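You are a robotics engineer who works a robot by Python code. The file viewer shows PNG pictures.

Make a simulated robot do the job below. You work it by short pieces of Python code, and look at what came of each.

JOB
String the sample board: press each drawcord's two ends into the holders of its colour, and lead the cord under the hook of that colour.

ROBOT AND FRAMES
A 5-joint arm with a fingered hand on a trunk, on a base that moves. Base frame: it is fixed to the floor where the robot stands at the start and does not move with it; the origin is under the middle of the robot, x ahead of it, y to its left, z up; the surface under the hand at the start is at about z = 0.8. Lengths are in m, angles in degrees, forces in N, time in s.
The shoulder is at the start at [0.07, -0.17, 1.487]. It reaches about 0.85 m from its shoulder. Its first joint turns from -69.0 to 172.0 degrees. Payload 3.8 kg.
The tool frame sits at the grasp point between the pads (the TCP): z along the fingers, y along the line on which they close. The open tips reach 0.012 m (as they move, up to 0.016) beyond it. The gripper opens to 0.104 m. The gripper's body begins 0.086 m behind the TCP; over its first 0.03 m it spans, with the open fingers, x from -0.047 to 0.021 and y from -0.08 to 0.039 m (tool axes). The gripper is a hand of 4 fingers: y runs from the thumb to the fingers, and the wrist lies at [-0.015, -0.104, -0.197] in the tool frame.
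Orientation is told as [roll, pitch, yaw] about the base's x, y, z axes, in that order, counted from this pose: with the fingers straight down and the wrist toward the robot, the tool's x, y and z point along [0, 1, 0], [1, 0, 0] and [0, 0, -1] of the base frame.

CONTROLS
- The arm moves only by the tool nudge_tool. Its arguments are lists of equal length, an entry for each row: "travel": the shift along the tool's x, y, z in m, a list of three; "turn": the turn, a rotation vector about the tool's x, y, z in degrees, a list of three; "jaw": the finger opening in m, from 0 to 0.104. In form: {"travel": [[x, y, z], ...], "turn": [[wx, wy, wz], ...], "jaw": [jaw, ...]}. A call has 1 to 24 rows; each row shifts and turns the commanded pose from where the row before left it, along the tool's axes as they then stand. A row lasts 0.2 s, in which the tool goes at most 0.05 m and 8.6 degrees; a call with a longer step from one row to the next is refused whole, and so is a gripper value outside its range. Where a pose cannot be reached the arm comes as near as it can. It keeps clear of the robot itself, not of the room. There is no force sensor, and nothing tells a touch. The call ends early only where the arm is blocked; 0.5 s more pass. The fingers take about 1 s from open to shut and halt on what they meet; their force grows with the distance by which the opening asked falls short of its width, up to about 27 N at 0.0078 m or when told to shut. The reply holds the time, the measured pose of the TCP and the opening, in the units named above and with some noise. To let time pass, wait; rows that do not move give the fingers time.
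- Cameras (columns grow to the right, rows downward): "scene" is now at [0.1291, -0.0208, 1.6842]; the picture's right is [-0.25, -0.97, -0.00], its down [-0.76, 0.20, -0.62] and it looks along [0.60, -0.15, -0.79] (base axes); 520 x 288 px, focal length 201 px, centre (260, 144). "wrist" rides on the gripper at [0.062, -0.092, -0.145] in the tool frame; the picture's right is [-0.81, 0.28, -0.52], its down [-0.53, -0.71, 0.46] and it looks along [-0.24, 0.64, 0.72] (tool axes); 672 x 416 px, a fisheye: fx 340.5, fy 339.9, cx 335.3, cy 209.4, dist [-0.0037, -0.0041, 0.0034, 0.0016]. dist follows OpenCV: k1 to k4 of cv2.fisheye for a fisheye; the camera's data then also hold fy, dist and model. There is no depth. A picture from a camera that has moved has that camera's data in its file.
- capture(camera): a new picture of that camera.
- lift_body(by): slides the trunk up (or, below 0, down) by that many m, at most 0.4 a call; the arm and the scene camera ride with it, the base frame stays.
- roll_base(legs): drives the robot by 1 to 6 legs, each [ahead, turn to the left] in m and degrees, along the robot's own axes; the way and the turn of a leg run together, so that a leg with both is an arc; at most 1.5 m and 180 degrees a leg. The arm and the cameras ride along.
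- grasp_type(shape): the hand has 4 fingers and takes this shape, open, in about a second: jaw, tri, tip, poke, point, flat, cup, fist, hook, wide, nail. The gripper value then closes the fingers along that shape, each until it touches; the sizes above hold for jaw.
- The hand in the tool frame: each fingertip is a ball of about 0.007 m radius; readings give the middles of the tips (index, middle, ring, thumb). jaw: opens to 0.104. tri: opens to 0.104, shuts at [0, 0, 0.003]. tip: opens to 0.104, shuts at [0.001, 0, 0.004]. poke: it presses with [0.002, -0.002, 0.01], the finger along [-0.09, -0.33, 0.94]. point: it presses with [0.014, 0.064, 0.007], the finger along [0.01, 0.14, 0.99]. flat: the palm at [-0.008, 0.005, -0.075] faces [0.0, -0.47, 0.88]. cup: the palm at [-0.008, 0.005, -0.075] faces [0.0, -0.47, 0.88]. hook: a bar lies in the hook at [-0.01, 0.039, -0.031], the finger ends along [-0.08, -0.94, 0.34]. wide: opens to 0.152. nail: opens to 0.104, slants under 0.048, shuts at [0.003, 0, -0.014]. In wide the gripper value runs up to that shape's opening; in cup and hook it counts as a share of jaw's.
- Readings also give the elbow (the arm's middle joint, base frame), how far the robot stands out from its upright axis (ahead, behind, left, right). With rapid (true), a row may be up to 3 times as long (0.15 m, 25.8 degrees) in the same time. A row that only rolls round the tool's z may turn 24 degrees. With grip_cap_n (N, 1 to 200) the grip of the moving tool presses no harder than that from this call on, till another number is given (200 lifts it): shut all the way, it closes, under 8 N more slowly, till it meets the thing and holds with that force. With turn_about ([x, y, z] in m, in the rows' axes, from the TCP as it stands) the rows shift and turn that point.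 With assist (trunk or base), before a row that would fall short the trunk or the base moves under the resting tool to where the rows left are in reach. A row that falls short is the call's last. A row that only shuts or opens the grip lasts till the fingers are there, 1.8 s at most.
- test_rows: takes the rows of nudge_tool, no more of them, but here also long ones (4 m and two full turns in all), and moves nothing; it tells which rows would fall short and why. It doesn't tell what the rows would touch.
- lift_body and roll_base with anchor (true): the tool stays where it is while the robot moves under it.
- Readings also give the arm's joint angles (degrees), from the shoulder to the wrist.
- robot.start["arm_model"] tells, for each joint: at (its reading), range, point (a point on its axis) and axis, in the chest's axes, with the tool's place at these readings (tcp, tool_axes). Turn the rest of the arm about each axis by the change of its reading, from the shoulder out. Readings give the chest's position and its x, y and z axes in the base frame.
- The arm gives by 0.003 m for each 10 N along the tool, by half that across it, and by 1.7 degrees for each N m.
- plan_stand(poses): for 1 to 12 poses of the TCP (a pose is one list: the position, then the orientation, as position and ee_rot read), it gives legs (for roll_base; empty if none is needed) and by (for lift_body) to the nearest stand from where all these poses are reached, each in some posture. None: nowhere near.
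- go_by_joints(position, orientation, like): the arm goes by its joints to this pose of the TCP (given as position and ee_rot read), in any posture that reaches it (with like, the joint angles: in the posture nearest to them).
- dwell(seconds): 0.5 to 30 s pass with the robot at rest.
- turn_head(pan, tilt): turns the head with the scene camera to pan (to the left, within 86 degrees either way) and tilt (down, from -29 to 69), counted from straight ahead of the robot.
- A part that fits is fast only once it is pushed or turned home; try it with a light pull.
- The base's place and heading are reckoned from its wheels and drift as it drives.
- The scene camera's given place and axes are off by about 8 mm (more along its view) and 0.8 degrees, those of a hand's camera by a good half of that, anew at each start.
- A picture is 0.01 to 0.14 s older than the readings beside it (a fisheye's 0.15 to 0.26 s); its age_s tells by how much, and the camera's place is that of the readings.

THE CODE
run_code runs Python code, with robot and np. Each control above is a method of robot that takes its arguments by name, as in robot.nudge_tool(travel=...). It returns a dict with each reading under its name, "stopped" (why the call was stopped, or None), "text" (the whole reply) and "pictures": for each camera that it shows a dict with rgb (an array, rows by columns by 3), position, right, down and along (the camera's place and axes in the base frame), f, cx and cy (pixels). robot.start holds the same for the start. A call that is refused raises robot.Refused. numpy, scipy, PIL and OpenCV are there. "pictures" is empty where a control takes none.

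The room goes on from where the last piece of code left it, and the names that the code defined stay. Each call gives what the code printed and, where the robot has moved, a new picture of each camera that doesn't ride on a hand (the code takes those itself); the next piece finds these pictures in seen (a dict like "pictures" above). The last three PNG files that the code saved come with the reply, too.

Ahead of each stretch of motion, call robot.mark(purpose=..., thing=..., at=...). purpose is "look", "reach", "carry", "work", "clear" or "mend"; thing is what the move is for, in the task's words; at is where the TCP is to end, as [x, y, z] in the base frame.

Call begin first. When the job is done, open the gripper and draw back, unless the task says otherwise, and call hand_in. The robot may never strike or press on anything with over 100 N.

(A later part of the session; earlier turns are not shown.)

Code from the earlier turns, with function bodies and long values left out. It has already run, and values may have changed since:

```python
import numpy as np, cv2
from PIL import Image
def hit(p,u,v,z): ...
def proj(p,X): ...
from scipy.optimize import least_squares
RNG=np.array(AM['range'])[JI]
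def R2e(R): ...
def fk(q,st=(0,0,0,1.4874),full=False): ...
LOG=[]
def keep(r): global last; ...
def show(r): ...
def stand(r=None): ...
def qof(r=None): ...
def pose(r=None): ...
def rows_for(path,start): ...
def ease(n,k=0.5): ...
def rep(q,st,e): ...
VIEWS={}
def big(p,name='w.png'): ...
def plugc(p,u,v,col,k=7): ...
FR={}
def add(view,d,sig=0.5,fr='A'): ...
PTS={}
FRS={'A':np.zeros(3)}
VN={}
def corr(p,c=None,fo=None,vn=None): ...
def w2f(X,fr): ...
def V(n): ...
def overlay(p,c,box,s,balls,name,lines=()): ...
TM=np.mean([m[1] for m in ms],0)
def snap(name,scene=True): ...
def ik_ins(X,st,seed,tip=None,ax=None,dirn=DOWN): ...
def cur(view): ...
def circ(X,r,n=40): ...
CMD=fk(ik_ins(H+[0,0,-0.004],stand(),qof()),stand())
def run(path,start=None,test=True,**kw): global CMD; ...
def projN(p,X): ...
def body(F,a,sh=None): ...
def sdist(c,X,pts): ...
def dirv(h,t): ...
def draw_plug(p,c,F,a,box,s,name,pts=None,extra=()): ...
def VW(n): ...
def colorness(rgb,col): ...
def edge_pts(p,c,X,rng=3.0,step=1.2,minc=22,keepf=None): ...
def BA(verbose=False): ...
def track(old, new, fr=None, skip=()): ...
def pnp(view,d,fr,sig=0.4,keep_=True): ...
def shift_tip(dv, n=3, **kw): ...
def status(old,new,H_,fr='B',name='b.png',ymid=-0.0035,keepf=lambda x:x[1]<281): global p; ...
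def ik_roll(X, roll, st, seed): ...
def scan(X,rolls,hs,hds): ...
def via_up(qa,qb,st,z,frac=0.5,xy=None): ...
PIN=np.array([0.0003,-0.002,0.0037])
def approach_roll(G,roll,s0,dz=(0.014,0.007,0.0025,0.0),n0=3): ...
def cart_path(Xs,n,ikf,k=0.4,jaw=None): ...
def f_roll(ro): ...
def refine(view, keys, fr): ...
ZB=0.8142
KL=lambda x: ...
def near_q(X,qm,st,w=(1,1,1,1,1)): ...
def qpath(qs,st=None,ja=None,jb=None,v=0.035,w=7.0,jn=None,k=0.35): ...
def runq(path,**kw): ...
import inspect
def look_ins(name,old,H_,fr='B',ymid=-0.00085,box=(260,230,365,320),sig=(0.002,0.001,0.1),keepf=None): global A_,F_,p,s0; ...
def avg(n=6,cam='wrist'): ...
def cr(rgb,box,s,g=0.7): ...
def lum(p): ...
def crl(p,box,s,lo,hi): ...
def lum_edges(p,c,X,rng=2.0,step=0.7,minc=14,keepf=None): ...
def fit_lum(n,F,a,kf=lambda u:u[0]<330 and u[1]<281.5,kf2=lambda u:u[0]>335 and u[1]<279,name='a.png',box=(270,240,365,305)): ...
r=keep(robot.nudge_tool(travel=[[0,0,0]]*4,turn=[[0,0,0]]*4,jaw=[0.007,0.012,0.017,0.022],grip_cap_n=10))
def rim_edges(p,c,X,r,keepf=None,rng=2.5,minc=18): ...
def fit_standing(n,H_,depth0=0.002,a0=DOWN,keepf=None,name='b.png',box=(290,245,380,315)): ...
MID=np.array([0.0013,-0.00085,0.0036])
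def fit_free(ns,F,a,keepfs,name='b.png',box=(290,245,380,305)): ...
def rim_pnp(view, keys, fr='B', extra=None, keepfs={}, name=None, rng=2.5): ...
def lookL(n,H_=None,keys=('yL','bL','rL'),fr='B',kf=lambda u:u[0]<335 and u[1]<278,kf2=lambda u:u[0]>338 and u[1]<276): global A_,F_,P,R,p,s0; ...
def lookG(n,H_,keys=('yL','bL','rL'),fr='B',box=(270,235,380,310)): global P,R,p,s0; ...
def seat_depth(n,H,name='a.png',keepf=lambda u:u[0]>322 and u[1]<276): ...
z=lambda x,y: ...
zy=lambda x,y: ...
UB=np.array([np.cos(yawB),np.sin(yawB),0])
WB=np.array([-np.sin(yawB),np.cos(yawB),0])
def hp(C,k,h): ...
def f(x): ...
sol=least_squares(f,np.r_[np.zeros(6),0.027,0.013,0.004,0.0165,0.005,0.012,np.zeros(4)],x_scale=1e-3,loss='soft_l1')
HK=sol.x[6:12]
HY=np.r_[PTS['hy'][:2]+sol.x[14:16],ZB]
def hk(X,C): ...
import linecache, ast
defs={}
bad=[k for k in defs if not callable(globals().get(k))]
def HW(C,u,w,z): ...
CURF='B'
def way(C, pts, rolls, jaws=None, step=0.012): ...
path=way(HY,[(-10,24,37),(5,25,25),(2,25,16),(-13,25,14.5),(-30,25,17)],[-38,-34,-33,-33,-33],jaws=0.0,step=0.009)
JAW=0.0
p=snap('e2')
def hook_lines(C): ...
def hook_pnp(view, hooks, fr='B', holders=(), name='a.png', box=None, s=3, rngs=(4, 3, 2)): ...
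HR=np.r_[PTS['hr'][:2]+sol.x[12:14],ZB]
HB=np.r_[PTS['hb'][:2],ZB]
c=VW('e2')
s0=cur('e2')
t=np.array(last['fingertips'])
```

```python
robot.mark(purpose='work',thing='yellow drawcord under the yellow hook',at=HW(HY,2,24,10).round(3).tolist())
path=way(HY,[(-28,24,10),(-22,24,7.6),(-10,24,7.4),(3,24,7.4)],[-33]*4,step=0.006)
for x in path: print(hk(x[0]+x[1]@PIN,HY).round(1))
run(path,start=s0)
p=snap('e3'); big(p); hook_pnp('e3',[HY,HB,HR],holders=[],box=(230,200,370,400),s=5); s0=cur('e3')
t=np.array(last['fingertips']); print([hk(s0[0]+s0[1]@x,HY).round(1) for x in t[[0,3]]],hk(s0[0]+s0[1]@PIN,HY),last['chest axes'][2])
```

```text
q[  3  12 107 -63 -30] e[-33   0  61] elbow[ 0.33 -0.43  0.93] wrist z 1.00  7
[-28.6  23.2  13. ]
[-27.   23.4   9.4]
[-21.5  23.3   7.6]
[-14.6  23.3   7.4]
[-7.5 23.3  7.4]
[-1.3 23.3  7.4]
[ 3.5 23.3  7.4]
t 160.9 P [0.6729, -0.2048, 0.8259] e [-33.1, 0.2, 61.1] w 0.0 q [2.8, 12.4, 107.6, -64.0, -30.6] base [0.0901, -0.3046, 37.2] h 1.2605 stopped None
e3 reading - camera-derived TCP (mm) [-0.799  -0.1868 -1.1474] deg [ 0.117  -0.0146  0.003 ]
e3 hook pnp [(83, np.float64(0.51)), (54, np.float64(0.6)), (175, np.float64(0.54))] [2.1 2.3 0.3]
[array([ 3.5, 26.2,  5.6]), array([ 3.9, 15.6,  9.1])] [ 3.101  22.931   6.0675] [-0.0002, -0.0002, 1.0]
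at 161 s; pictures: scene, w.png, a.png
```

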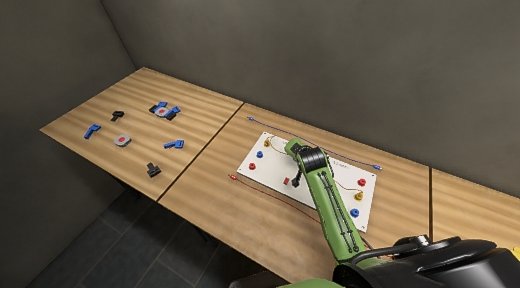

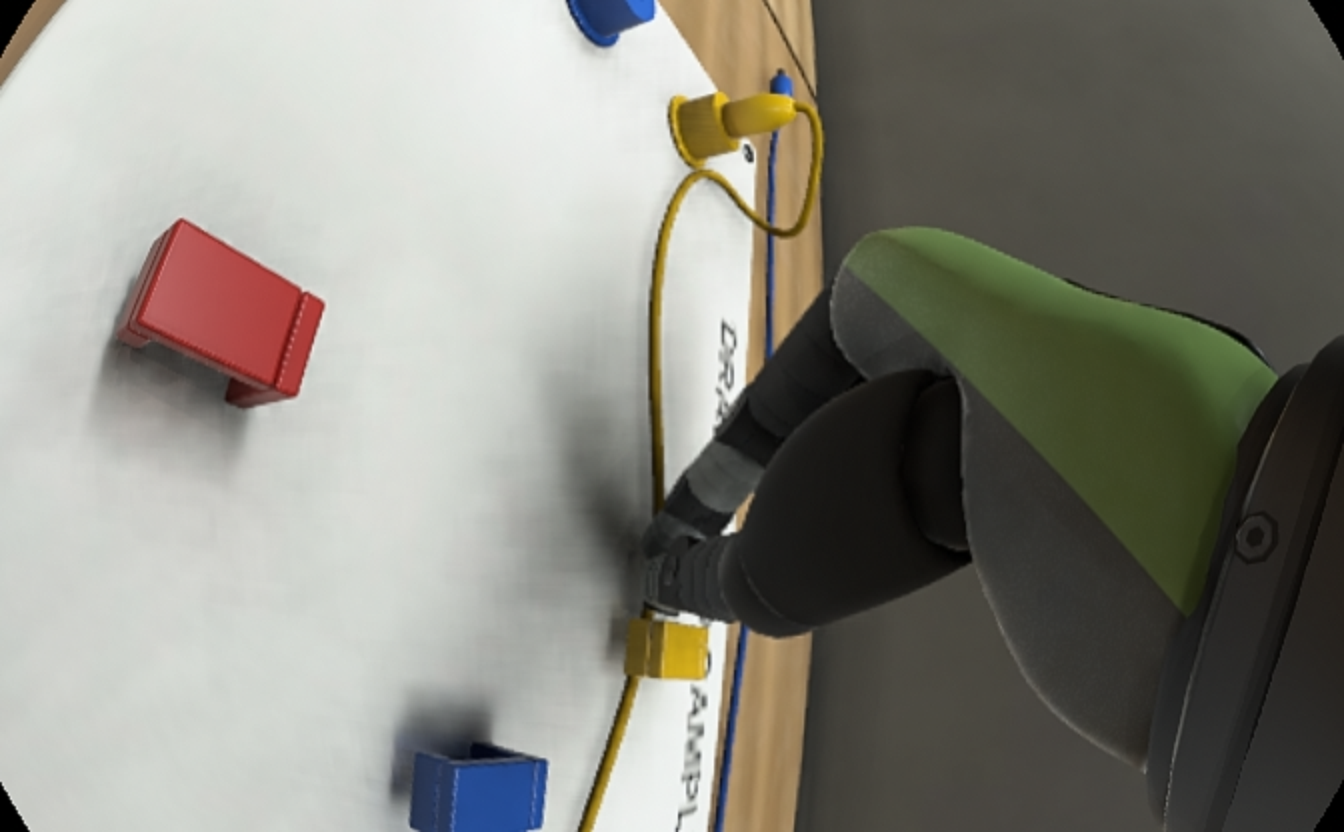

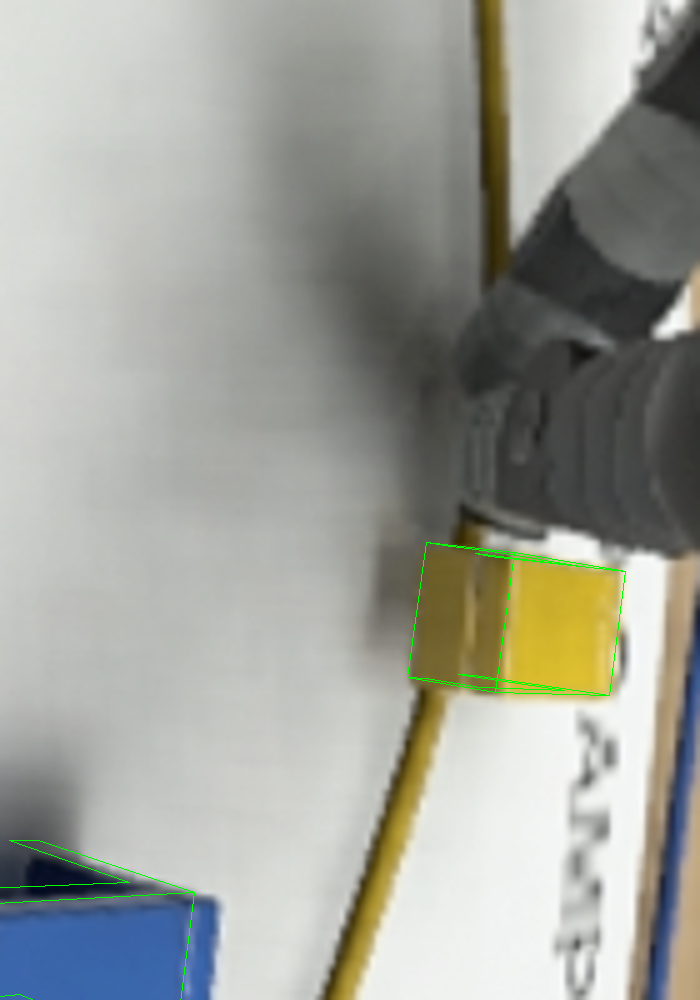

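```python
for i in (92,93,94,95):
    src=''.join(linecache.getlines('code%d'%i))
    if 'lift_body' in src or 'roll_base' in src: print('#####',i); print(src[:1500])
print(defs['ik_pick'][1]); print(defs['via_up'][1]); print(defs['near_q'][1])
bx,by=stand()[:2]; print(stand(),last['robot x, y, heading'],last['trunk travel left (down, up)'])
GbL=np.array([0.8052,0.0657+0.002,0.8085])
for hd in (37.2,42,47,52):
    for h in (1.14,1.18,1.22,1.26):
        st=(bx,by,hd,h); out=[]
        for ro in (34,38,42,46):
            q,c_=ik_roll(GbL,ro,st,(40,0,60,-60,70)); e=R2e(fk(q,st)[1]); out.append('r%d yaw%d J2 %d J4 %d%s'%(ro,round(e[2]),round(q[1]),round(q[2]),'' if c_<1e-8 else ' X'))
        print(hd,h,out)
```

```text
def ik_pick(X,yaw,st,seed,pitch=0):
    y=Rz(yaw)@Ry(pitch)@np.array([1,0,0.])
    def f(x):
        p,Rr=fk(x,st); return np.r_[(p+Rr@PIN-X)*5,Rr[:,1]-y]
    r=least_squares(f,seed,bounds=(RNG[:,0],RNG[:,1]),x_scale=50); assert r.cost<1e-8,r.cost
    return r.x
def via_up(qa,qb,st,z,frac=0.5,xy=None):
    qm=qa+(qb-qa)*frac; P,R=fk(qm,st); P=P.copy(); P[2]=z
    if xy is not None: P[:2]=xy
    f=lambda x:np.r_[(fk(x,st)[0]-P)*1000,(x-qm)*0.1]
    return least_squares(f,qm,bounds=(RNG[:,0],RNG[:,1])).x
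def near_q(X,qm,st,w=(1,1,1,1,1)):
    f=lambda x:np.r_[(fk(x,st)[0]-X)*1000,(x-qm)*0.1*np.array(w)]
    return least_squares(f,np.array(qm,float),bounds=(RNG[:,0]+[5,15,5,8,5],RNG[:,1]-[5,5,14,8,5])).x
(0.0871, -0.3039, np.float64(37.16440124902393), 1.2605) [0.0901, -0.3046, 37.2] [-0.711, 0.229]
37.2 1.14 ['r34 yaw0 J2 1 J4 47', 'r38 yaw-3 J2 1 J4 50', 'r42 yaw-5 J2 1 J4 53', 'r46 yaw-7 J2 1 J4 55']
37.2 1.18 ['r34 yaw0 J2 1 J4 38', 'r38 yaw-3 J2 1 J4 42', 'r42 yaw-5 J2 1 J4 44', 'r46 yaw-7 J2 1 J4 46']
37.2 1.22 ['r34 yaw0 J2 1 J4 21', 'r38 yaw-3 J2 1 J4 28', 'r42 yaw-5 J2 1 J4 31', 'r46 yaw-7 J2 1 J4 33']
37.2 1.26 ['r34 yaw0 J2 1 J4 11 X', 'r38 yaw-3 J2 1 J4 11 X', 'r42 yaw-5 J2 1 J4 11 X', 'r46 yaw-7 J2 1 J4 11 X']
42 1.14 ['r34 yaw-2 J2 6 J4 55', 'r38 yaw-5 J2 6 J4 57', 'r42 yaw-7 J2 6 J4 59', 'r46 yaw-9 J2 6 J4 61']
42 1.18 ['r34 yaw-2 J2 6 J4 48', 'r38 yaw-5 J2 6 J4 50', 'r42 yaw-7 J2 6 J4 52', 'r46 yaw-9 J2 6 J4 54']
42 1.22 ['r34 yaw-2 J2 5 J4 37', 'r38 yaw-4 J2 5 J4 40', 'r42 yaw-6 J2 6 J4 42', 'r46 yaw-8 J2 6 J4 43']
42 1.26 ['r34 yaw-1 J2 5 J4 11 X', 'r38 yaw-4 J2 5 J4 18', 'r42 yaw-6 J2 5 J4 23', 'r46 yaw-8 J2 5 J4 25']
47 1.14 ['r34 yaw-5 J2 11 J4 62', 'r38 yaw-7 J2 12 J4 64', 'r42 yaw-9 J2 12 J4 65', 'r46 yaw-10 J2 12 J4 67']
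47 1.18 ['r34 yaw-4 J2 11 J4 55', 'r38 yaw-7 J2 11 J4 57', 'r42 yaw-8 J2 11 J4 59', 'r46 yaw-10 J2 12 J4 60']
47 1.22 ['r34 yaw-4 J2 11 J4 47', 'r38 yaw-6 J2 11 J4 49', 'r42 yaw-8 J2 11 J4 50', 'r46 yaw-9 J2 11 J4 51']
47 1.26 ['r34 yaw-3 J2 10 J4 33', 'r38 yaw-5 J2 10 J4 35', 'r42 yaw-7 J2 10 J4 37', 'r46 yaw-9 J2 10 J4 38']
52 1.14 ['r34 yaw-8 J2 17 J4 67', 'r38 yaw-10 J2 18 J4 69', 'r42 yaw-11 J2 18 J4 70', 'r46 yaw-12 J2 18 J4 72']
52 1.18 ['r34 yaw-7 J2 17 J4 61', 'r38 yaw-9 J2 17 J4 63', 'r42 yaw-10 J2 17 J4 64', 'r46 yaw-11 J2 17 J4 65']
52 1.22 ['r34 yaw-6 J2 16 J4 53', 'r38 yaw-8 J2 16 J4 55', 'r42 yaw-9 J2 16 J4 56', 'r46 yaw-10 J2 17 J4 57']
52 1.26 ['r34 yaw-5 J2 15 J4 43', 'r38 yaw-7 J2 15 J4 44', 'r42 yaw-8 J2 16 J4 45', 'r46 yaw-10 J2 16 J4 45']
at 161 s; pictures: none, as the robot has not moved
```

```python
print(last['stands out'], last['chest position'], last['elbow'])
for e in LOG[::12]: print(e['robot x, y, heading'],e['chest position'],e['stands out'])
def ins_q(H,phi,sg,st,seed,dz=0.0):
    a=np.array([sg*np.cos(np.radians(phi)),0,np.sin(np.radians(phi))])
    try: q=ik_ins(H+[0,0,dz],st,np.array(seed,float),tip=MID+a*0.023,ax=a)
    except AssertionError: return None
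    return q
for hd in (42,47,52):
    for h in (1.22,1.26,1.30,1.34,1.38,1.42):
        st=(bx,by,hd,h)
        q=ins_q(PTS['bL'],36,1,st,(10,-3,96,-46,-66),-0.012); s='hd %d h %.2f bL %s'%(hd,h,rep(q,st,0) if q is not None else None)
        if h>1.29:
            q=ins_q(PTS['bR'],40,-1,st,(-40,55,80,30,103),-0.012); s+=' | bR %s'%(rep(q,st,0) if q is not None else None)
        print(s)
GbR=np.array([0.752,-0.4926,0.8085])
for hd in (37,42,47,52):
    for h in (1.18,1.22,1.26,1.30,1.34):
        st=(bx,by,hd,h); out=[]
        for ro in (-30,-35,-40,-45):
            q,c_=ik_roll(GbR,ro,st,(0,50,90,-80,30)); e=R2e(fk(q,st)[1]); out.append('r%d yaw%d J4 %d J5 %d%s'%(ro,round(e[2]),round(q[2]),round(q[3]),'' if c_<1e-8 else ' X'))
        print(hd,h,out)
```

```text
[0.559, 0.272, 0.309, 0.309] [0.0871, -0.3039, 1.2605] [0.3269, -0.4266, 0.9262]
[0.0895, -0.3037, 18.6] [0.0876, -0.305, 1.4875] [0.354, 0.272, 0.309, 0.568]
[0.0893, -0.3037, 18.8] [0.0876, -0.3042, 1.0959] [0.844, 0.272, 0.309, 0.309]
[0.0902, -0.3046, 37.2] [0.0886, -0.3029, 1.172] [0.499, 0.272, 0.309, 0.66]
[0.0902, -0.3046, 37.2] [0.089, -0.3039, 1.2597] [0.691, 0.272, 0.309, 0.355]
[0.0902, -0.3046, 37.2] [0.0889, -0.3036, 1.2606] [0.48, 0.272, 0.309, 0.448]
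[0.0901, -0.3046, 37.2] [0.089, -0.3039, 1.2598] [0.64, 0.272, 0.309, 0.309]
[0.0902, -0.3046, 37.2] [0.0875, -0.3038, 1.2604] [0.536, 0.272, 0.309, 0.309]
hd 42 h 1.22 bL q[  2  -4 113 -53 -71] e[-54   0  91] elbow[ 0.27 -0.34  0.88] wrist z 0.97 
hd 42 h 1.26 bL q[  0  -4 106 -44 -70] e[-54   0  91] elbow[ 0.26 -0.35  0.92] wrist z 0.97 
hd 42 h 1.30 bL q[ -1  -3  99 -36 -70] e[-54   0  91] elbow[ 0.26 -0.35  0.96] wrist z 0.97  | bR q[-54  67  83  43 102] e[50  0 36] elbow[ 0.39 -0.68  1.2 ] wrist z 0.96 
hd 42 h 1.34 bL q[ -1  -3  91 -28 -70] e[-54   0  91] elbow[ 0.26 -0.35  1.  ] wrist z 0.97  | bR q[-50  56  81  36 102] e[50  0 23] elbow[ 0.35 -0.68  1.19] wrist z 0.96 
hd 42 h 1.38 bL q[  1  -3  81 -20 -69] e[-54   0  90] elbow[ 0.27 -0.35  1.04] wrist z 0.97  | bR q[-45  46  77  31 100] e[50  0 12] elbow[ 0.31 -0.66  1.19] wrist z 0.96 
hd 42 h 1.42 bL q[  3  -2  70 -11 -69] e[-54   0  90] elbow[ 0.28 -0.34  1.08] wrist z 0.97  | bR q[-40  38  71  30  97] e[50  0  4] elbow[ 0.28 -0.64  1.2 ] wrist z 0.96 
hd 47 h 1.22 bL q[ -1   4 116 -53 -62] e[-54   0  92] elbow[ 0.29 -0.37  0.88] wrist z 0.97 
hd 47 h 1.26 bL q[ -3   4 109 -45 -62] e[-54   0  92] elbow[ 0.29 -0.37  0.92] wrist z 0.97 
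hd 47 h 1.30 bL q[ -3   4 102 -37 -62] e[-54   0  92] elbow[ 0.28 -0.38  0.96] wrist z 0.97  | bR q[-56  67  77  52 100] e[50  0 44] elbow[ 0.42 -0.65  1.2 ] wrist z 0.96 
hd 47 h 1.34 bL q[ -3   3  94 -28 -63] e[-54   0  92] elbow[ 0.28 -0.37  1.  ] wrist z 0.97  | bR q[-52  57  75  45 100] e[50  0 31] elbow[ 0.38 -0.66  1.2 ] wrist z 0.96 
hd 47 h 1.38 bL q[ -2   3  84 -20 -63] e[-54   0  93] elbow[ 0.28 -0.37  1.04] wrist z 0.97  | bR q[-47  47  71  40  99] e[50  0 20] elbow[ 0.34 -0.65  1.2 ] wrist z 0.96 
hd 47 h 1.42 bL q[  0   3  73 -12 -63] e[-54   0  93] elbow[ 0.29 -0.36  1.08] wrist z 0.97  | bR q[-41  40  65  38  97] e[50  0 11] elbow[ 0.31 -0.63  1.2 ] wrist z 0.96 
hd 52 h 1.22 bL q[ -4  13 118 -53 -52] e[-54   0  93] elbow[ 0.33 -0.4   0.89] wrist z 0.97 
hd 52 h 1.26 bL q[ -6  12 112 -44 -53] e[-54   0  94] elbow[ 0.32 -0.4   0.93] wrist z 0.97 
hd 52 h 1.30 bL q[ -7  11 104 -36 -54] e[-54   0  94] elbow[ 0.31 -0.4   0.97] wrist z 0.97  | bR q[-59  66  72  59  97] e[50  0 51] elbow[ 0.45 -0.62  1.2 ] wrist z 0.96 
hd 52 h 1.34 bL q[ -7  10  96 -28 -55] e[-54   0  95] elbow[ 0.3 -0.4  1. ] wrist z 0.97  | bR q[-54  56  70  52  98] e[50  0 37] elbow[ 0.4  -0.63  1.21] wrist z 0.96 
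hd 52 h 1.38 bL q[ -5   9  87 -20 -56] e[-54   0  95] elbow[ 0.3  -0.39  1.04] wrist z 0.97  | bR q[-48  48  65  48  98] e[50  0 26] elbow[ 0.37 -0.63  1.21] wrist z 0.96 
hd 52 h 1.42 bL q[ -3   8  76 -11 -57] e[-54   0  95] elbow[ 0.31 -0.37  1.08] wrist z 0.97  | bR q[-42  40  58  46  97] e[50  0 17] elbow[ 0.34 -0.61  1.21] wrist z 0.96 
37 1.18 ['r-30 yaw-13 J4 95 J5 -96', 'r-35 yaw0 J4 99 J5 -90', 'r-40 yaw13 J4 103 J5 -82', 'r-45 yaw26 J4 107 J5 -71']
37 1.22 ['r-30 yaw-5 J4 93 J5 -85', 'r-35 yaw9 J4 97 J5 -78', 'r-40 yaw23 J4 101 J5 -68', 'r-45 yaw45 J4 103 J5 -46 X']
37 1.26 ['r-30 yaw5 J4 91 J5 -73', 'r-35 yaw19 J4 94 J5 -64', 'r-40 yaw35 J4 96 J5 -51', 'r-45 yaw65 J4 93 J5 -17']
37 1.3 ['r-30 yaw14 J4 86 J5 -59', 'r-35 yaw28 J4 88 J5 -50', 'r-40 yaw43 J4 89 J5 -37', 'r-45 yaw58 J4 87 J5 -21']
37 1.34 ['r-30 yaw22 J4 79 J5 -46', 'r-35 yaw34 J4 80 J5 -38', 'r-40 yaw46 J4 80 J5 -27', 'r-45 yaw57 J4 78 J5 -16']
42 1.18 ['r-30 yaw-37 J4 83 J5 -109', 'r-35 yaw-19 J4 91 J5 -102', 'r-40 yaw-4 J4 98 J5 -94', 'r-45 yaw12 J4 104 J5 -84']
42 1.22 ['r-30 yaw-27 J4 84 J5 -98', 'r-35 yaw-8 J4 92 J5 -90', 'r-40 yaw10 J4 99 J5 -79', 'r-45 yaw30 J4 103 J5 -62 X']
42 1.26 ['r-30 yaw-13 J4 86 J5 -85', 'r-35 yaw7 J4 92 J5 -73', 'r-40 yaw33 J4 97 J5 -51 X', 'r-45 yaw37 J4 97 J5 -50 X']
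42 1.3 ['r-30 yaw4 J4 85 J5 -67', 'r-35 yaw27 J4 89 J5 -49', 'r-40 yaw70 J4 82 J5 -4', 'r-45 yaw82 J4 76 J5 11']
42 1.34 ['r-30 yaw20 J4 80 J5 -48', 'r-35 yaw39 J4 81 J5 -32', 'r-40 yaw57 J4 78 J5 -14', 'r-45 yaw70 J4 74 J5 1']
47 1.18 ['r-30 yaw-61 J4 61 J5 -115 X', 'r-35 yaw-52 J4 68 J5 -115 X', 'r-40 yaw-31 J4 82 J5 -109', 'r-45 yaw-12 J4 93 J5 -101']
47 1.22 ['r-30 yaw-74 J4 47 J5 -112', 'r-35 yaw-42 J4 71 J5 -106', 'r-40 yaw-17 J4 86 J5 -97', 'r-45 yaw8 J4 98 J5 -82']
47 1.26 ['r-30 yaw-55 J4 58 J5 -103', 'r-35 yaw-23 J4 79 J5 -92', 'r-40 yaw10 J4 94 J5 -73', 'r-45 yaw19 J4 96 J5 -67 X']
47 1.3 ['r-30 yaw-28 J4 72 J5 -86', 'r-35 yaw13 J4 88 J5 -61', 'r-40 yaw21 J4 89 J5 -57 X', 'r-45 yaw25 J4 90 J5 -57 X']
47 1.34 ['r-30 yaw11 J4 80 J5 -54', 'r-35 yaw65 J4 74 J5 -1', 'r-40 yaw77 J4 68 J5 12', 'r-45 yaw85 J4 64 J5 22']
52 1.18 ['r-30 yaw-101 J4 16 J5 -112', 'r-35 yaw-87 J4 28 J5 -115', 'r-40 yaw-68 J4 44 J5 -115 X', 'r-45 yaw-48 J4 64 J5 -115']
52 1.22 ['r-30 yaw-92 J4 17 J5 -105', 'r-35 yaw-79 J4 30 J5 -108', 'r-40 yaw-60 J4 49 J5 -110', 'r-45 yaw-34 J4 71 J5 -106']
52 1.26 ['r-30 yaw-83 J4 20 J5 -99', 'r-35 yaw-68 J4 36 J5 -102', 'r-40 yaw-43 J4 60 J5 -101', 'r-45 yaw4 J4 91 J5 -80']
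52 1.3 ['r-30 yaw-71 J4 27 J5 -92', 'r-35 yaw-49 J4 49 J5 -94', 'r-40 yaw0 J4 83 J5 -75 X', 'r-45 yaw2 J4 84 J5 -75 X']
52 1.34 ['r-30 yaw-51 J4 42 J5 -85', 'r-35 yaw-4 J4 75 J5 -68 X', 'r-40 yaw-1 J4 75 J5 -68 X', 'r-45 yaw2 J4 76 J5 -69 X']
at 161 s; pictures: none, as the robot has not moved
```

```python
robot.mark(purpose='clear',thing='yellow drawcord',at=HW(HY,-35,50,110).round(3).tolist())
path=way(HY,[(-6,25,12),(-22,30,45),(-30,55,115)],[-33,-30,-15],jaws=0.028,step=0.028)
path=[(a,b,j) for (a,b,_),j in zip(path,np.minimum(0.028,np.r_[0,0,np.linspace(0.008,0.04,len(path)-2)]))]
for x in path: print(hk(x[0]+x[1]@PIN,HY).round(0),R2e(x[1]).round(0),x[2])
run(path,start=s0); JAW=path[-1][2]
p=snap('e4'); big(p)
robot.mark(purpose='reach',thing='blue drawcord, left end',at=[0.803,0.066,0.85])
r=keep(robot.roll_base(legs=[[0,9.8]])); show(r)
p=snap('f0'); big(p,'a.png')
```

```text
q[ 17   9 118 -97 -10] e[-15   0  43] elbow[ 0.38 -0.36  0.95] wrist z 1.13  5
[-6. 24. 12.] [-33.   0.  62.] 0.0
[-18.  27.  32.] [-31.   0.  61.] 0.0
[-24.  33.  60.] [-28.   0.  57.] 0.008
[-28.  44.  90.] [-21.  -0.  50.] 0.024
[-30.  54. 115.] [-15.   0.  43.] 0.028
Traceback (most recent call last):
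  File "code145", line 5, in <module>
    run(path,start=s0); JAW=path[-1][2]
    ~~~^^^^^^^^^^^^^^^
  File "code48", line 6, in run
    assert c[0]<0.0499 and c[1]<8.55, c
           ^^^^^^^^^^^^^^^^^^^^^^^^^
AssertionError: (np.float64(0.03189490066768222), np.float64(9.788923036529345))
at 161 s; pictures: none, as the robot has not moved
```

```python
path=way(HY,[(-6,25,12),(-22,30,45),(-30,55,115)],[-33,-30,-17],jaws=0.028,step=0.024)
path=[(a,b,j) for (a,b,_),j in zip(path,np.minimum(0.028,np.r_[0,0,np.linspace(0.008,0.04,len(path)-2)]))]
run(path,start=s0); JAW=path[-1][2]
p=snap('e4'); big(p)
robot.mark(purpose='reach',thing='blue drawcord, left end',at=[0.803,0.066,0.85])
r=keep(robot.roll_base(legs=[[0,9.8]])); show(r)
p=snap('f0'); big(p,'a.png')
```

```text
q[ 16   9 119 -96 -14] e[-17   0  46] elbow[ 0.38 -0.36  0.95] wrist z 1.13  6
Traceback (most recent call last):
  File "code146", line 3, in <module>
    run(path,start=s0); JAW=path[-1][2]
    ~~~^^^^^^^^^^^^^^^
  File "code48", line 9, in run
    if not t.startswith('every'): raise RuntimeError(t)
                                  ^^^^^^^^^^^^^^^^^^^^^
RuntimeError: would fall short: row 6 (row 6: the arm can't take that pose from this posture; short by 0.011 m and 3.0 degrees; the last pose is in reach with the trunk moved by 0.05 m; with assist the robot looks for a place from which the rows are in reach)
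fingertips at the last pose, as now bent (base frame): [[0.643, -0.175, 0.932], [0.634, -0.175, 0.992], [0.642, -0.187, 1.003], [0.64, -0.184, 0.932]]
at 161 s; pictures: scene
```

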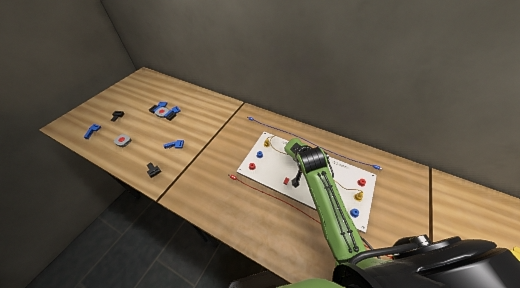

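```python
path=way(HY,[(-6,25,12),(-20,32,45),(-22,60,100)],[-33,-32,-29],jaws=0.028,step=0.024)
path=[(a,b,j) for (a,b,_),j in zip(path,np.minimum(0.028,np.r_[0,0,np.linspace(0.008,0.04,len(path)-2)]))]
run(path,start=s0); JAW=path[-1][2]
p=snap('e4'); big(p)
robot.mark(purpose='reach',thing='blue drawcord, left end',at=[0.803,0.066,0.85])
r=keep(robot.roll_base(legs=[[0,9.8]])); show(r)
p=snap('f0'); big(p,'a.png')
```

```text
q[ 12   8 118 -85 -32] e[-29   0  61] elbow[ 0.35 -0.37  0.94] wrist z 1.10  5
t 162.7 P [0.6492, -0.17, 0.9196] e [-29.4, -2.2, 60.4] w 0.0292 q [10.2, 7.9, 120.6, -83.7, -30.7] base [0.0901, -0.3046, 37.2] h 1.2605 stopped None
e4 reading - camera-derived TCP (mm) [-0.4348 -0.9586 -1.4794] deg [-0.157  -0.1974 -0.1285]
t 164.1 P [0.6186, -0.0771, 0.9208] e [-29.2, -2.3, 70.2] w 0.0293 q [10.1, 7.9, 120.8, -83.8, -30.6] base [0.0903, -0.3044, 47.0] h 1.2604 stopped None
f0 reading - camera-derived TCP (mm) [ 1.1721 -0.5395 -0.0655] deg [ 0.0559  0.0469 -0.0455]
at 164 s; pictures: scene, w.png, a.png
```

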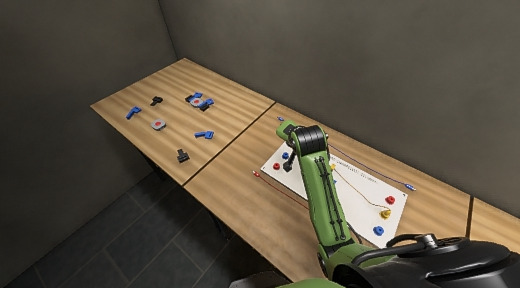

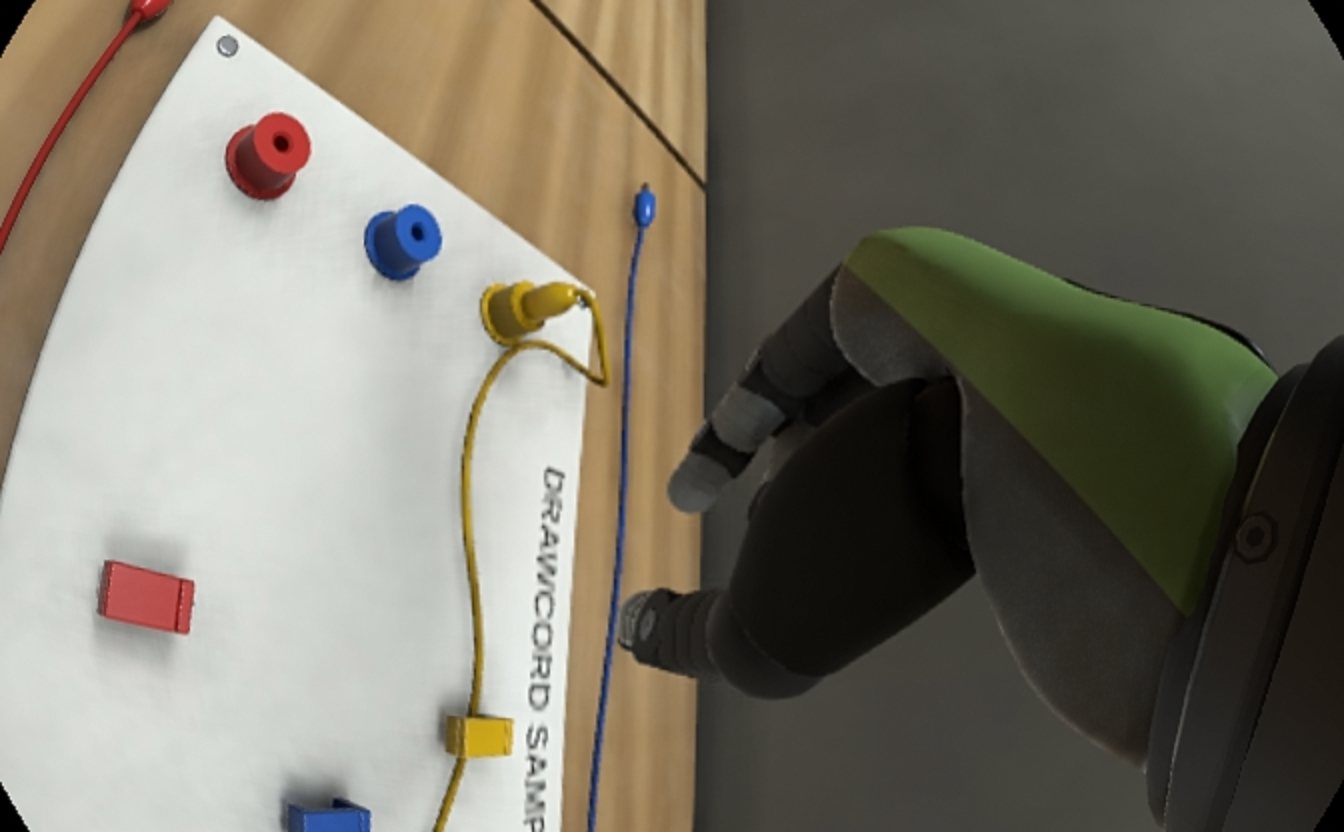

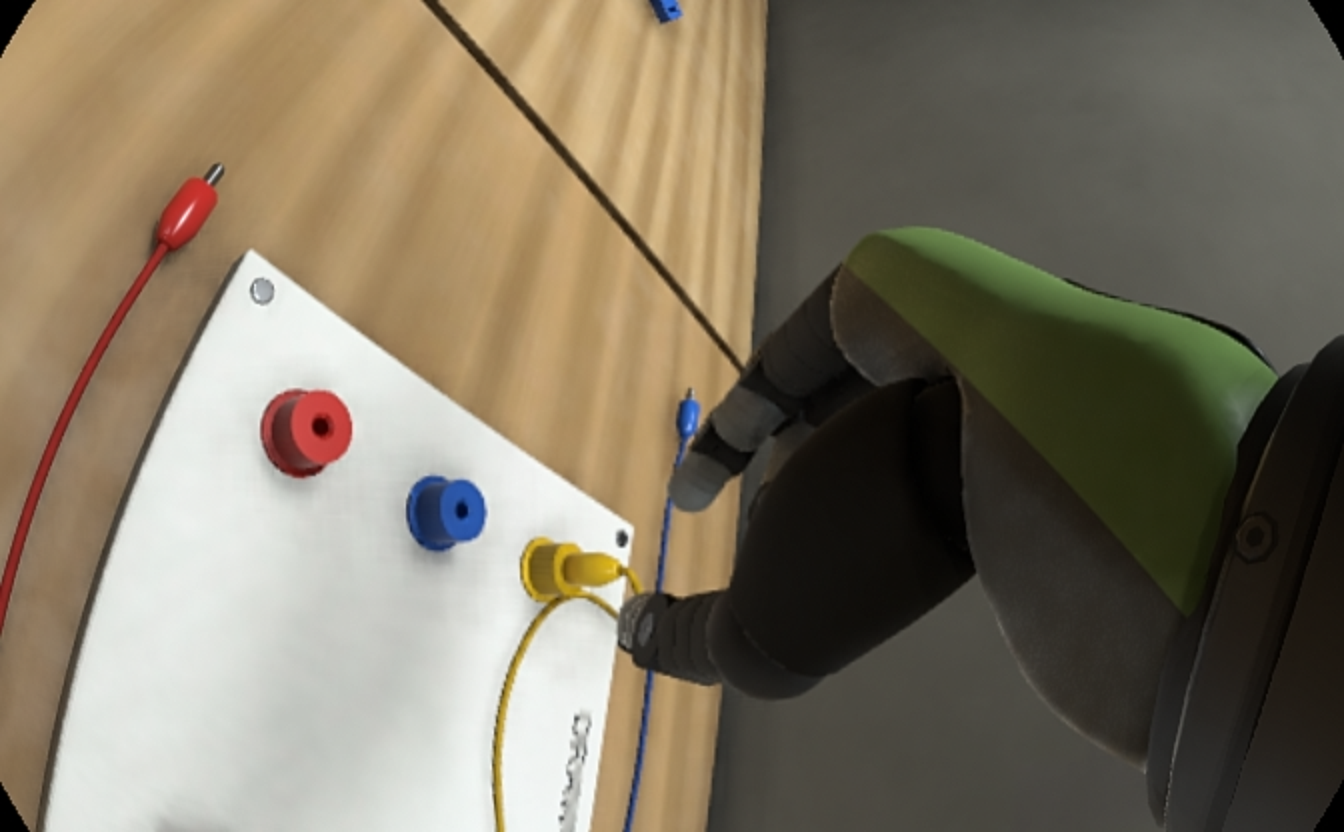

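```python
p=VIEWS['e4']
pnp('e4',{'rL':(140.5,71),'bL':(208.5,115.5),'s4':(113.3,22.7),'c4':(107.5,7.5),'pbL':plugc(p,322,104,'b')[0]},'B')
hook_pnp('e4',[HY,HR],holders=['bL','rL'],box=(205,335,275,400),s=12); c=VW('e4')
for uv in [(237.5,350),(236.5,356),(230,382),(228,390)]: print(uv,hk(hit(c,*uv,ZB+0.00175),HY).round(1))
def newframe(view,d,fr):
    p=VIEWS[view]; X=np.array([PTS[k] for k in d]); U=np.array(list(d.values()))
    f=lambda x:np.r_[((projN(corr(p,None,x[6:],x[:6]),X)-U)/0.4).ravel(),x[:3]/0.002,x[3:6]/0.0013,x[6:]/[0.02,0.02,0.03]]
    s=least_squares(f,np.zeros(9),x_scale=1e-3,loss='soft_l1',f_scale=1.5); FRS[fr]=s.x[6:]; VN[view]=s.x[:6]; add(view,d,0.6,fr)
    print(fr,(s.x[6:8]*1e3).round(1),np.degrees(s.x[8]).round(2),'rms',(np.std(s.fun[:-9])*0.4).round(2),'view shift',(s.x[3:6]*1e3).round(1))
p=VIEWS['f0']
newframe('f0',{'rL':(161,213),'bL':(230.5,254.7),'s4':(130.8,145.3),'c4':(124.5,124),'s1':(311,269),'c1':(317,263),'pbL':plugc(p,344,208,'b')[0],'prL':plugc(p,94,106,'r')[0]},'C')
rim_pnp('f0',['bL','rL'],'C',name='b.png'); CURF='C'
```

```text
e4 pnp n 5 rms px 0.37 shift mm [-0.4 -1.2  1.2]
e4 hook pnp [(69, np.float64(0.31)), (116, np.float64(0.36)), (68, np.float64(0.31)), (78, np.float64(0.27))] [-1.4  0.3 -2.7]
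(237.5, 350) [ 6.4 11.8  1.8]
(236.5, 356) [5.7 7.2 1.8]
(230, 382) [  0.1 -12.8   1.8]
(228, 390) [ -1.6 -18.9   1.8]
C [-0.2  1.2] -0.03 rms 0.72 view shift [-0.   0.   0.9]
f0 rim pnp [(72, np.float64(0.16)), (89, np.float64(0.3))] bias -0.02 shift [-0.   0.1  0.2] [ 0.   -0.02  0.01]
at 164 s; pictures: a.png, b.png
```

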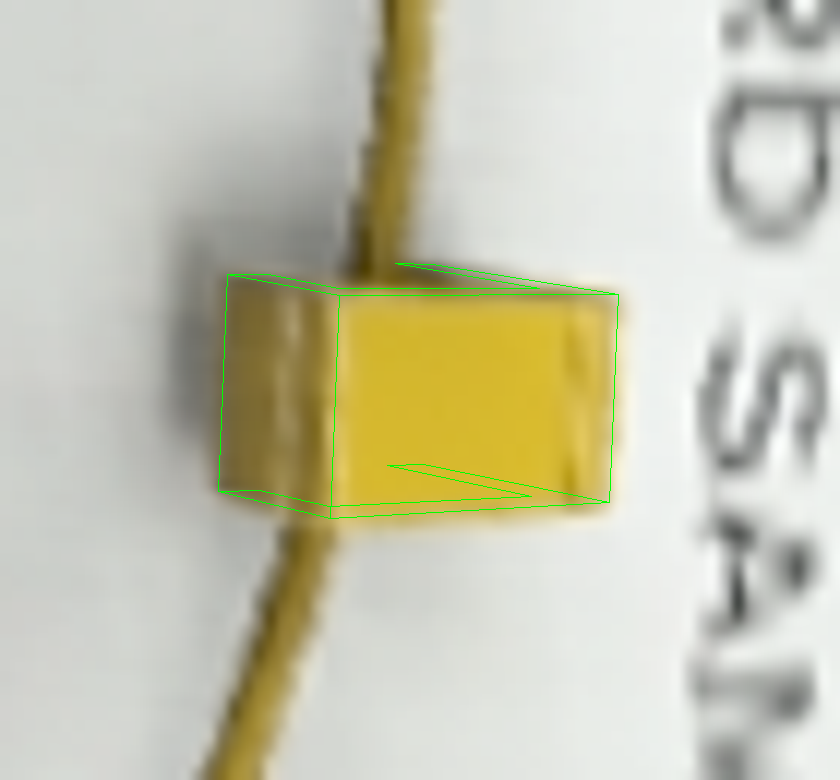

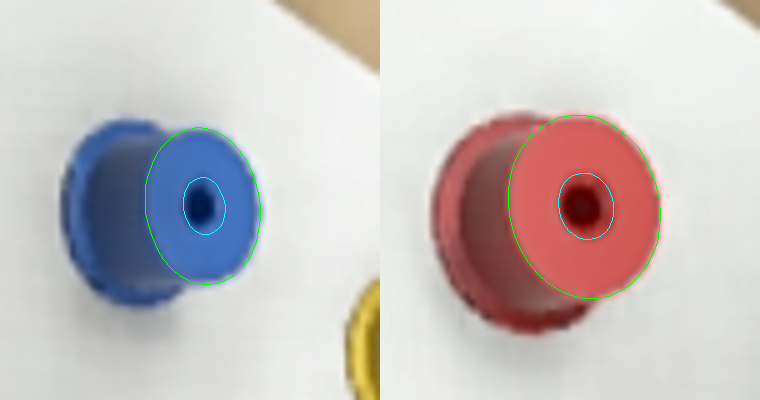

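```python
ZP=0.8082
st=stand(); G=w2f(PTS['pbL'],'C'); qa=qof()
qc,c_=ik_roll(G+[-0.003,0.010,0.038],37,st,(40,10,35,-30,100)); print(rep(qc,st,c_))
qg,c_=ik_roll(G,37,st,qc); print(rep(qg,st,c_))
qb=via_up(qa,qc,st,0.935,frac=0.5,xy=(0.725,0.01)); print(rep(qb,st,0))
path=qpath([qa,qb,qc],ja=JAW,jb=0.028,v=0.035,w=7.0)
for x in path: print(x[0].round(3),R2e(x[1]).round(0),(x[0]+x[1]@TM).round(3))
print(robot.test_rows(**rows_for(path,fk(qa,st)))['text'])
```

```text
q[ 42  10  47 -39  61] e[37  0 -5] elbow[ 0.47 -0.23  1.03] wrist z 1.00 
q[ 43  10  36 -30  61] e[37  0 -5] elbow[ 0.47 -0.23  1.04] wrist z 0.96 
q[ 26  11  94 -65  15] e[  3 -19  33] elbow[ 0.42 -0.29  0.97] wrist z 1.09 
[ 0.628 -0.067  0.926] [-27.  -5.  67.] [ 0.476 -0.112  1.018]
[ 0.641 -0.056  0.93 ] [-24.  -8.  62.] [ 0.488 -0.098  1.023]
[ 0.656 -0.044  0.934] [-20. -12.  57.] [ 0.503 -0.082  1.029]
[ 0.673 -0.03   0.937] [-15. -15.  52.] [ 0.521 -0.064  1.034]
[ 0.691 -0.016  0.939] [ -9. -17.  45.] [ 0.541 -0.047  1.039]
[ 0.71  -0.002  0.938] [ -3. -18.  39.] [ 0.563 -0.03   1.043]
[0.728 0.013 0.934] [  4. -19.  32.] [ 0.586 -0.013  1.046]
[0.747 0.026 0.928] [ 11. -18.  25.] [0.609 0.001 1.046]
[0.763 0.038 0.919] [ 17. -16.  18.] [0.632 0.014 1.044]
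[0.777 0.048 0.907] [ 23. -13.  12.] [0.653 0.024 1.039]
[0.789 0.057 0.893] [ 28. -10.   7.] [0.672 0.031 1.032]
[0.797 0.064 0.878] [32. -7.  2.] [0.687 0.037 1.023]
[0.802 0.069 0.863] [35. -3. -2.] [0.7   0.04  1.013]
[0.804 0.072 0.849] [37.  0. -5.] [0.709 0.042 1.003]
every row is in reach
fingertips at the last pose, as now bent (base frame): [[0.827, 0.073, 0.847], [0.799, 0.037, 0.881], [0.794, 0.019, 0.879], [0.784, 0.076, 0.847]]
at 164 s; pictures: scene
```

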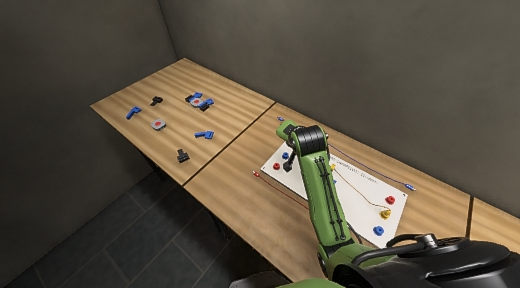

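```python
qc,c_=ik_roll(G+[-0.002,-0.010,0.036],37,st,qc)
qb=via_up(qa,qc,st,0.935,frac=0.5,xy=(0.722,-0.005))
path=qpath([qa,qb,qc],ja=JAW,jb=0.028,v=0.035,w=7.0)
runq(path); JAW=0.028
p=snap('f1'); big(p)
```

```text
t 167.4 P [0.8062, 0.0521, 0.8468] e [37.0, 0.1, -6.2] w 0.0293 q [38.8, 11.4, 51.8, -41.3, 63.0] base [0.0903, -0.3044, 47.0] h 1.2605 stopped None
f1 reading - camera-derived TCP (mm) [-0.5941 -0.7782  0.5708] deg [ 0.0148  0.0342 -0.048 ]
at 167 s; pictures: scene, w.png
```

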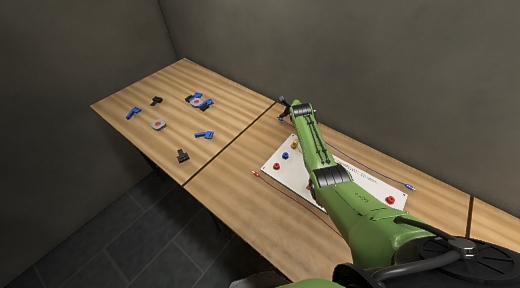

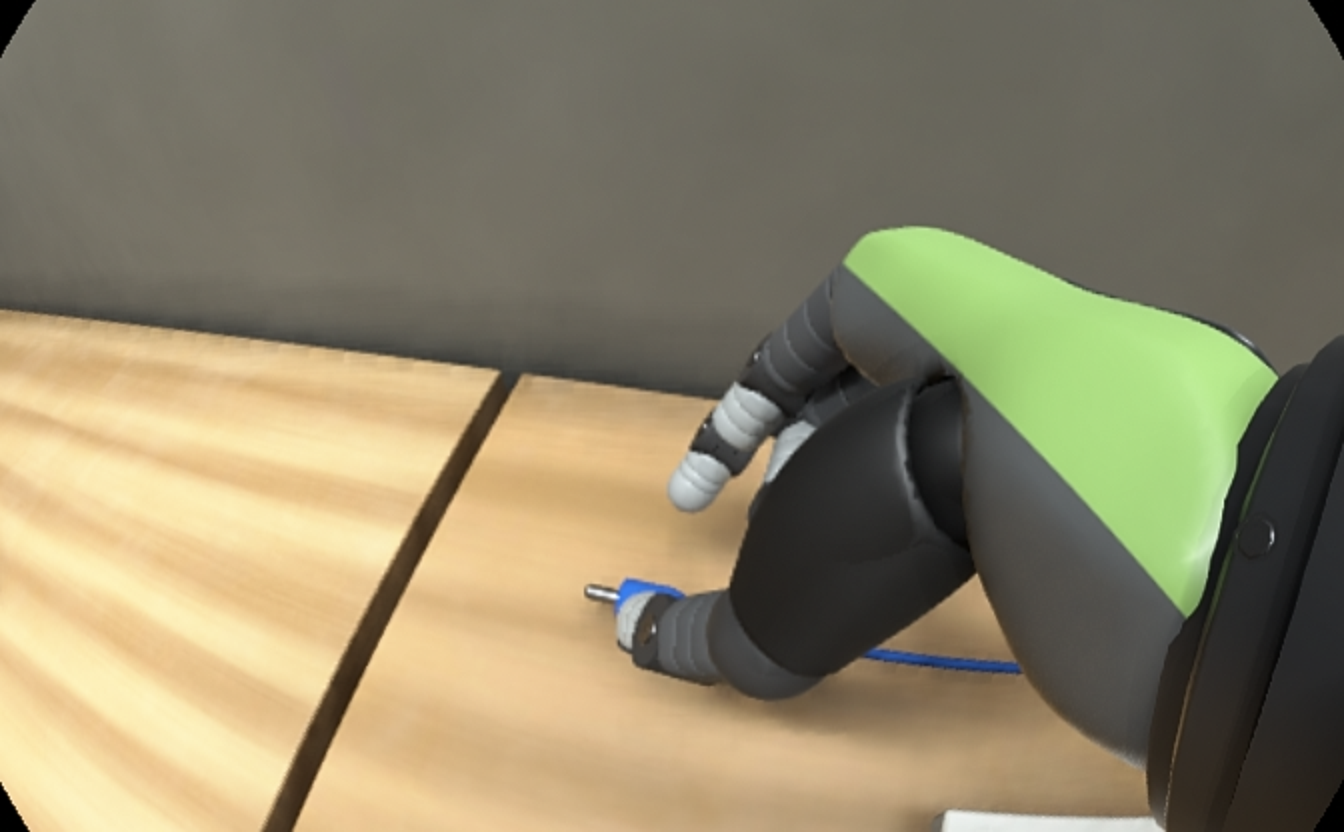

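```python
FR['f1']='C'; VN['f1']=np.zeros(6)
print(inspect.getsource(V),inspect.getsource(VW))
aL=np.array([np.cos(np.radians(85)),np.sin(np.radians(85)),0])
FL=PTS['pbL']+aL*0.0105; FL[2]=ZP
def fit_lying(views,F,a,keepfs=None,name='a.png',zs=0.0004,s_=5):
    keepfs=keepfs or {}; x=np.r_[F,np.arctan2(a[1],a[0])]
    for rng in (4,3,2,2):
        obs=[(n,edge_pts(VIEWS[n],VW(n),body(x[:3],dirv(x[3],0)),rng,keepf=keepfs.get(n))) for n in views]
        f=lambda x:np.concatenate([sdist(VW(n),body(x[:3],dirv(x[3],0)),pts)*0.8 for n,pts in obs]+[[(x[2]-ZP)/zs]])
        x=least_squares(f,x,x_scale=[1e-3]*3+[.03],loss='soft_l1',f_scale=0.5).x
    F,a=x[:3],dirv(x[3],0); print('front',F.round(4),'heading',np.degrees(x[3]).round(1),'rms',[np.std(sdist(VW(n),body(F,a),pts)).round(2) for n,pts in obs])
    if name:
        ims=[]
        for n,pts in obs:
            u,v=proj(VW(n),F-a*0.006).astype(int); ims.append(np.array(draw_plug(VIEWS[n],VW(n),F,a,(u-40,v-35,u+40,v+35),s_,None,pts)))
        Image.fromarray(np.hstack(ims)).save(name)
    return F,a
FL,AL=fit_lying(['e4','f0','f1'],FL,aL,{'f1':lambda u:u[1]<296 or u[0]<308})
```

```text
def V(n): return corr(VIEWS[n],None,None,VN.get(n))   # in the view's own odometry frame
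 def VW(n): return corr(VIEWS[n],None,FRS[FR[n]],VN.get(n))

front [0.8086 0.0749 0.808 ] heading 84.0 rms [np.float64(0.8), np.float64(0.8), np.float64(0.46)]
at 167 s; pictures: a.png
```

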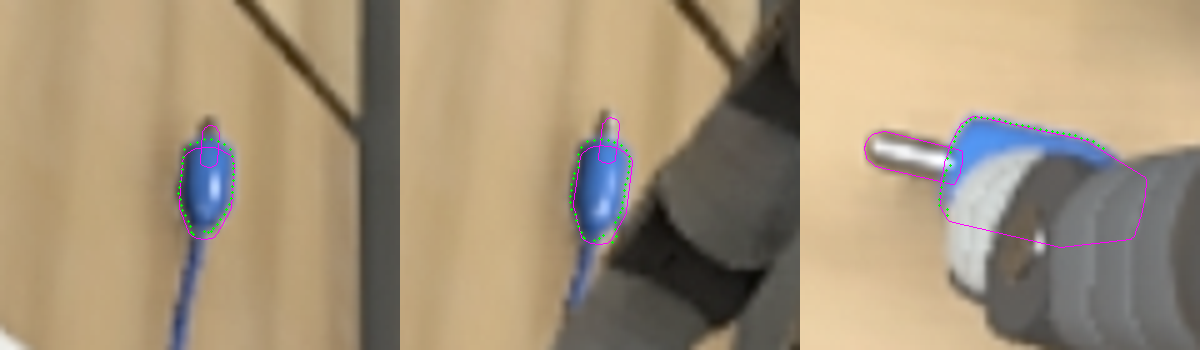

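```python
FL,AL=fit_lying(['f1'],FL,AL,{'f1':lambda u:u[1]<296 or u[0]<308},name=None)
FL[:2]=FL[:2]*0.6+np.array([0.8075,0.0755])*0.4
s0=cur('f1'); st=stand(); G=w2f(FL,'C')-AL*0.0105
def ik_mid(X,roll,st,seed,pitch=0,pt=None):
    pt=MID if pt is None else pt
    def f(x):
        p_,Rr=fk(x,st); e=R2e(Rr); return np.r_[(p_+Rr@pt-X)*5,np.radians(e[0]-roll),np.radians(e[1]-pitch)]
    r=least_squares(f,seed,bounds=(RNG[:,0],RNG[:,1]),x_scale=50); assert r.cost<1e-8; return r.x
def moveM(X1,roll,n,jaw=None,pitch=0,k=0.5,s=None):
    P_,R_=s or s0; st=stand(); q=qof(); X0=P_+R_@MID; e0=R2e(R_); out=[]
    for i,s_ in enumerate(ease(n,k)):
        q=ik_mid(X0+(X1-X0)*s_,e0[0]+(roll-e0[0])*s_,st,q,e0[1]+(pitch-e0[1])*s_); out.append((*fk(q,st),JAW if jaw is None else jaw))
    print(rep(q,st,0)); return out
run(moveM(G+[0,0,0.008],37,4,jaw=0.02),start=s0); JAW=0.02
p=snap('f2'); FR['f2']='C'; VN['f2']=np.zeros(6); t=np.array(last['fingertips']); print(t[[0,3]]*1e3)
F2,A2=fit_lying(['f2'],FL,AL,{'f2':lambda u:u[1]<289},s_=11)
print('cmd',CMD[0],'read',pose()[0],'cam',p['P'],'fk',fk(qof(),stand())[0])
```

```text
front [0.8086 0.0746 0.8082] heading 84.7 rms [np.float64(0.27)]
q[ 42  11  39 -32  62] e[37  0 -5] elbow[ 0.47 -0.23  1.03] wrist z 0.97 
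t 168.6 P [0.8077, 0.059, 0.821] e [37.0, 0.0, -5.5] w 0.0185 q [41.4, 10.6, 41.5, -33.5, 61.9] base [0.0903, -0.3044, 47.0] h 1.2605 stopped None
f2 reading - camera-derived TCP (mm) [-0.2082  0.4018  2.7943] deg [-0.0565 -0.1577 -0.0397]
[[  0.3  18.2   5.5]
 [  0.3 -18.    2.5]]
front [0.8075 0.0739 0.8082] heading 84.0 rms [np.float64(0.21)]
cmd [0.8078 0.0601 0.8183] read [0.8077 0.059  0.821 ] cam [0.8079 0.0586 0.8182] fk [0.8056 0.0591 0.82  ]
at 169 s; pictures: scene, a.png
```

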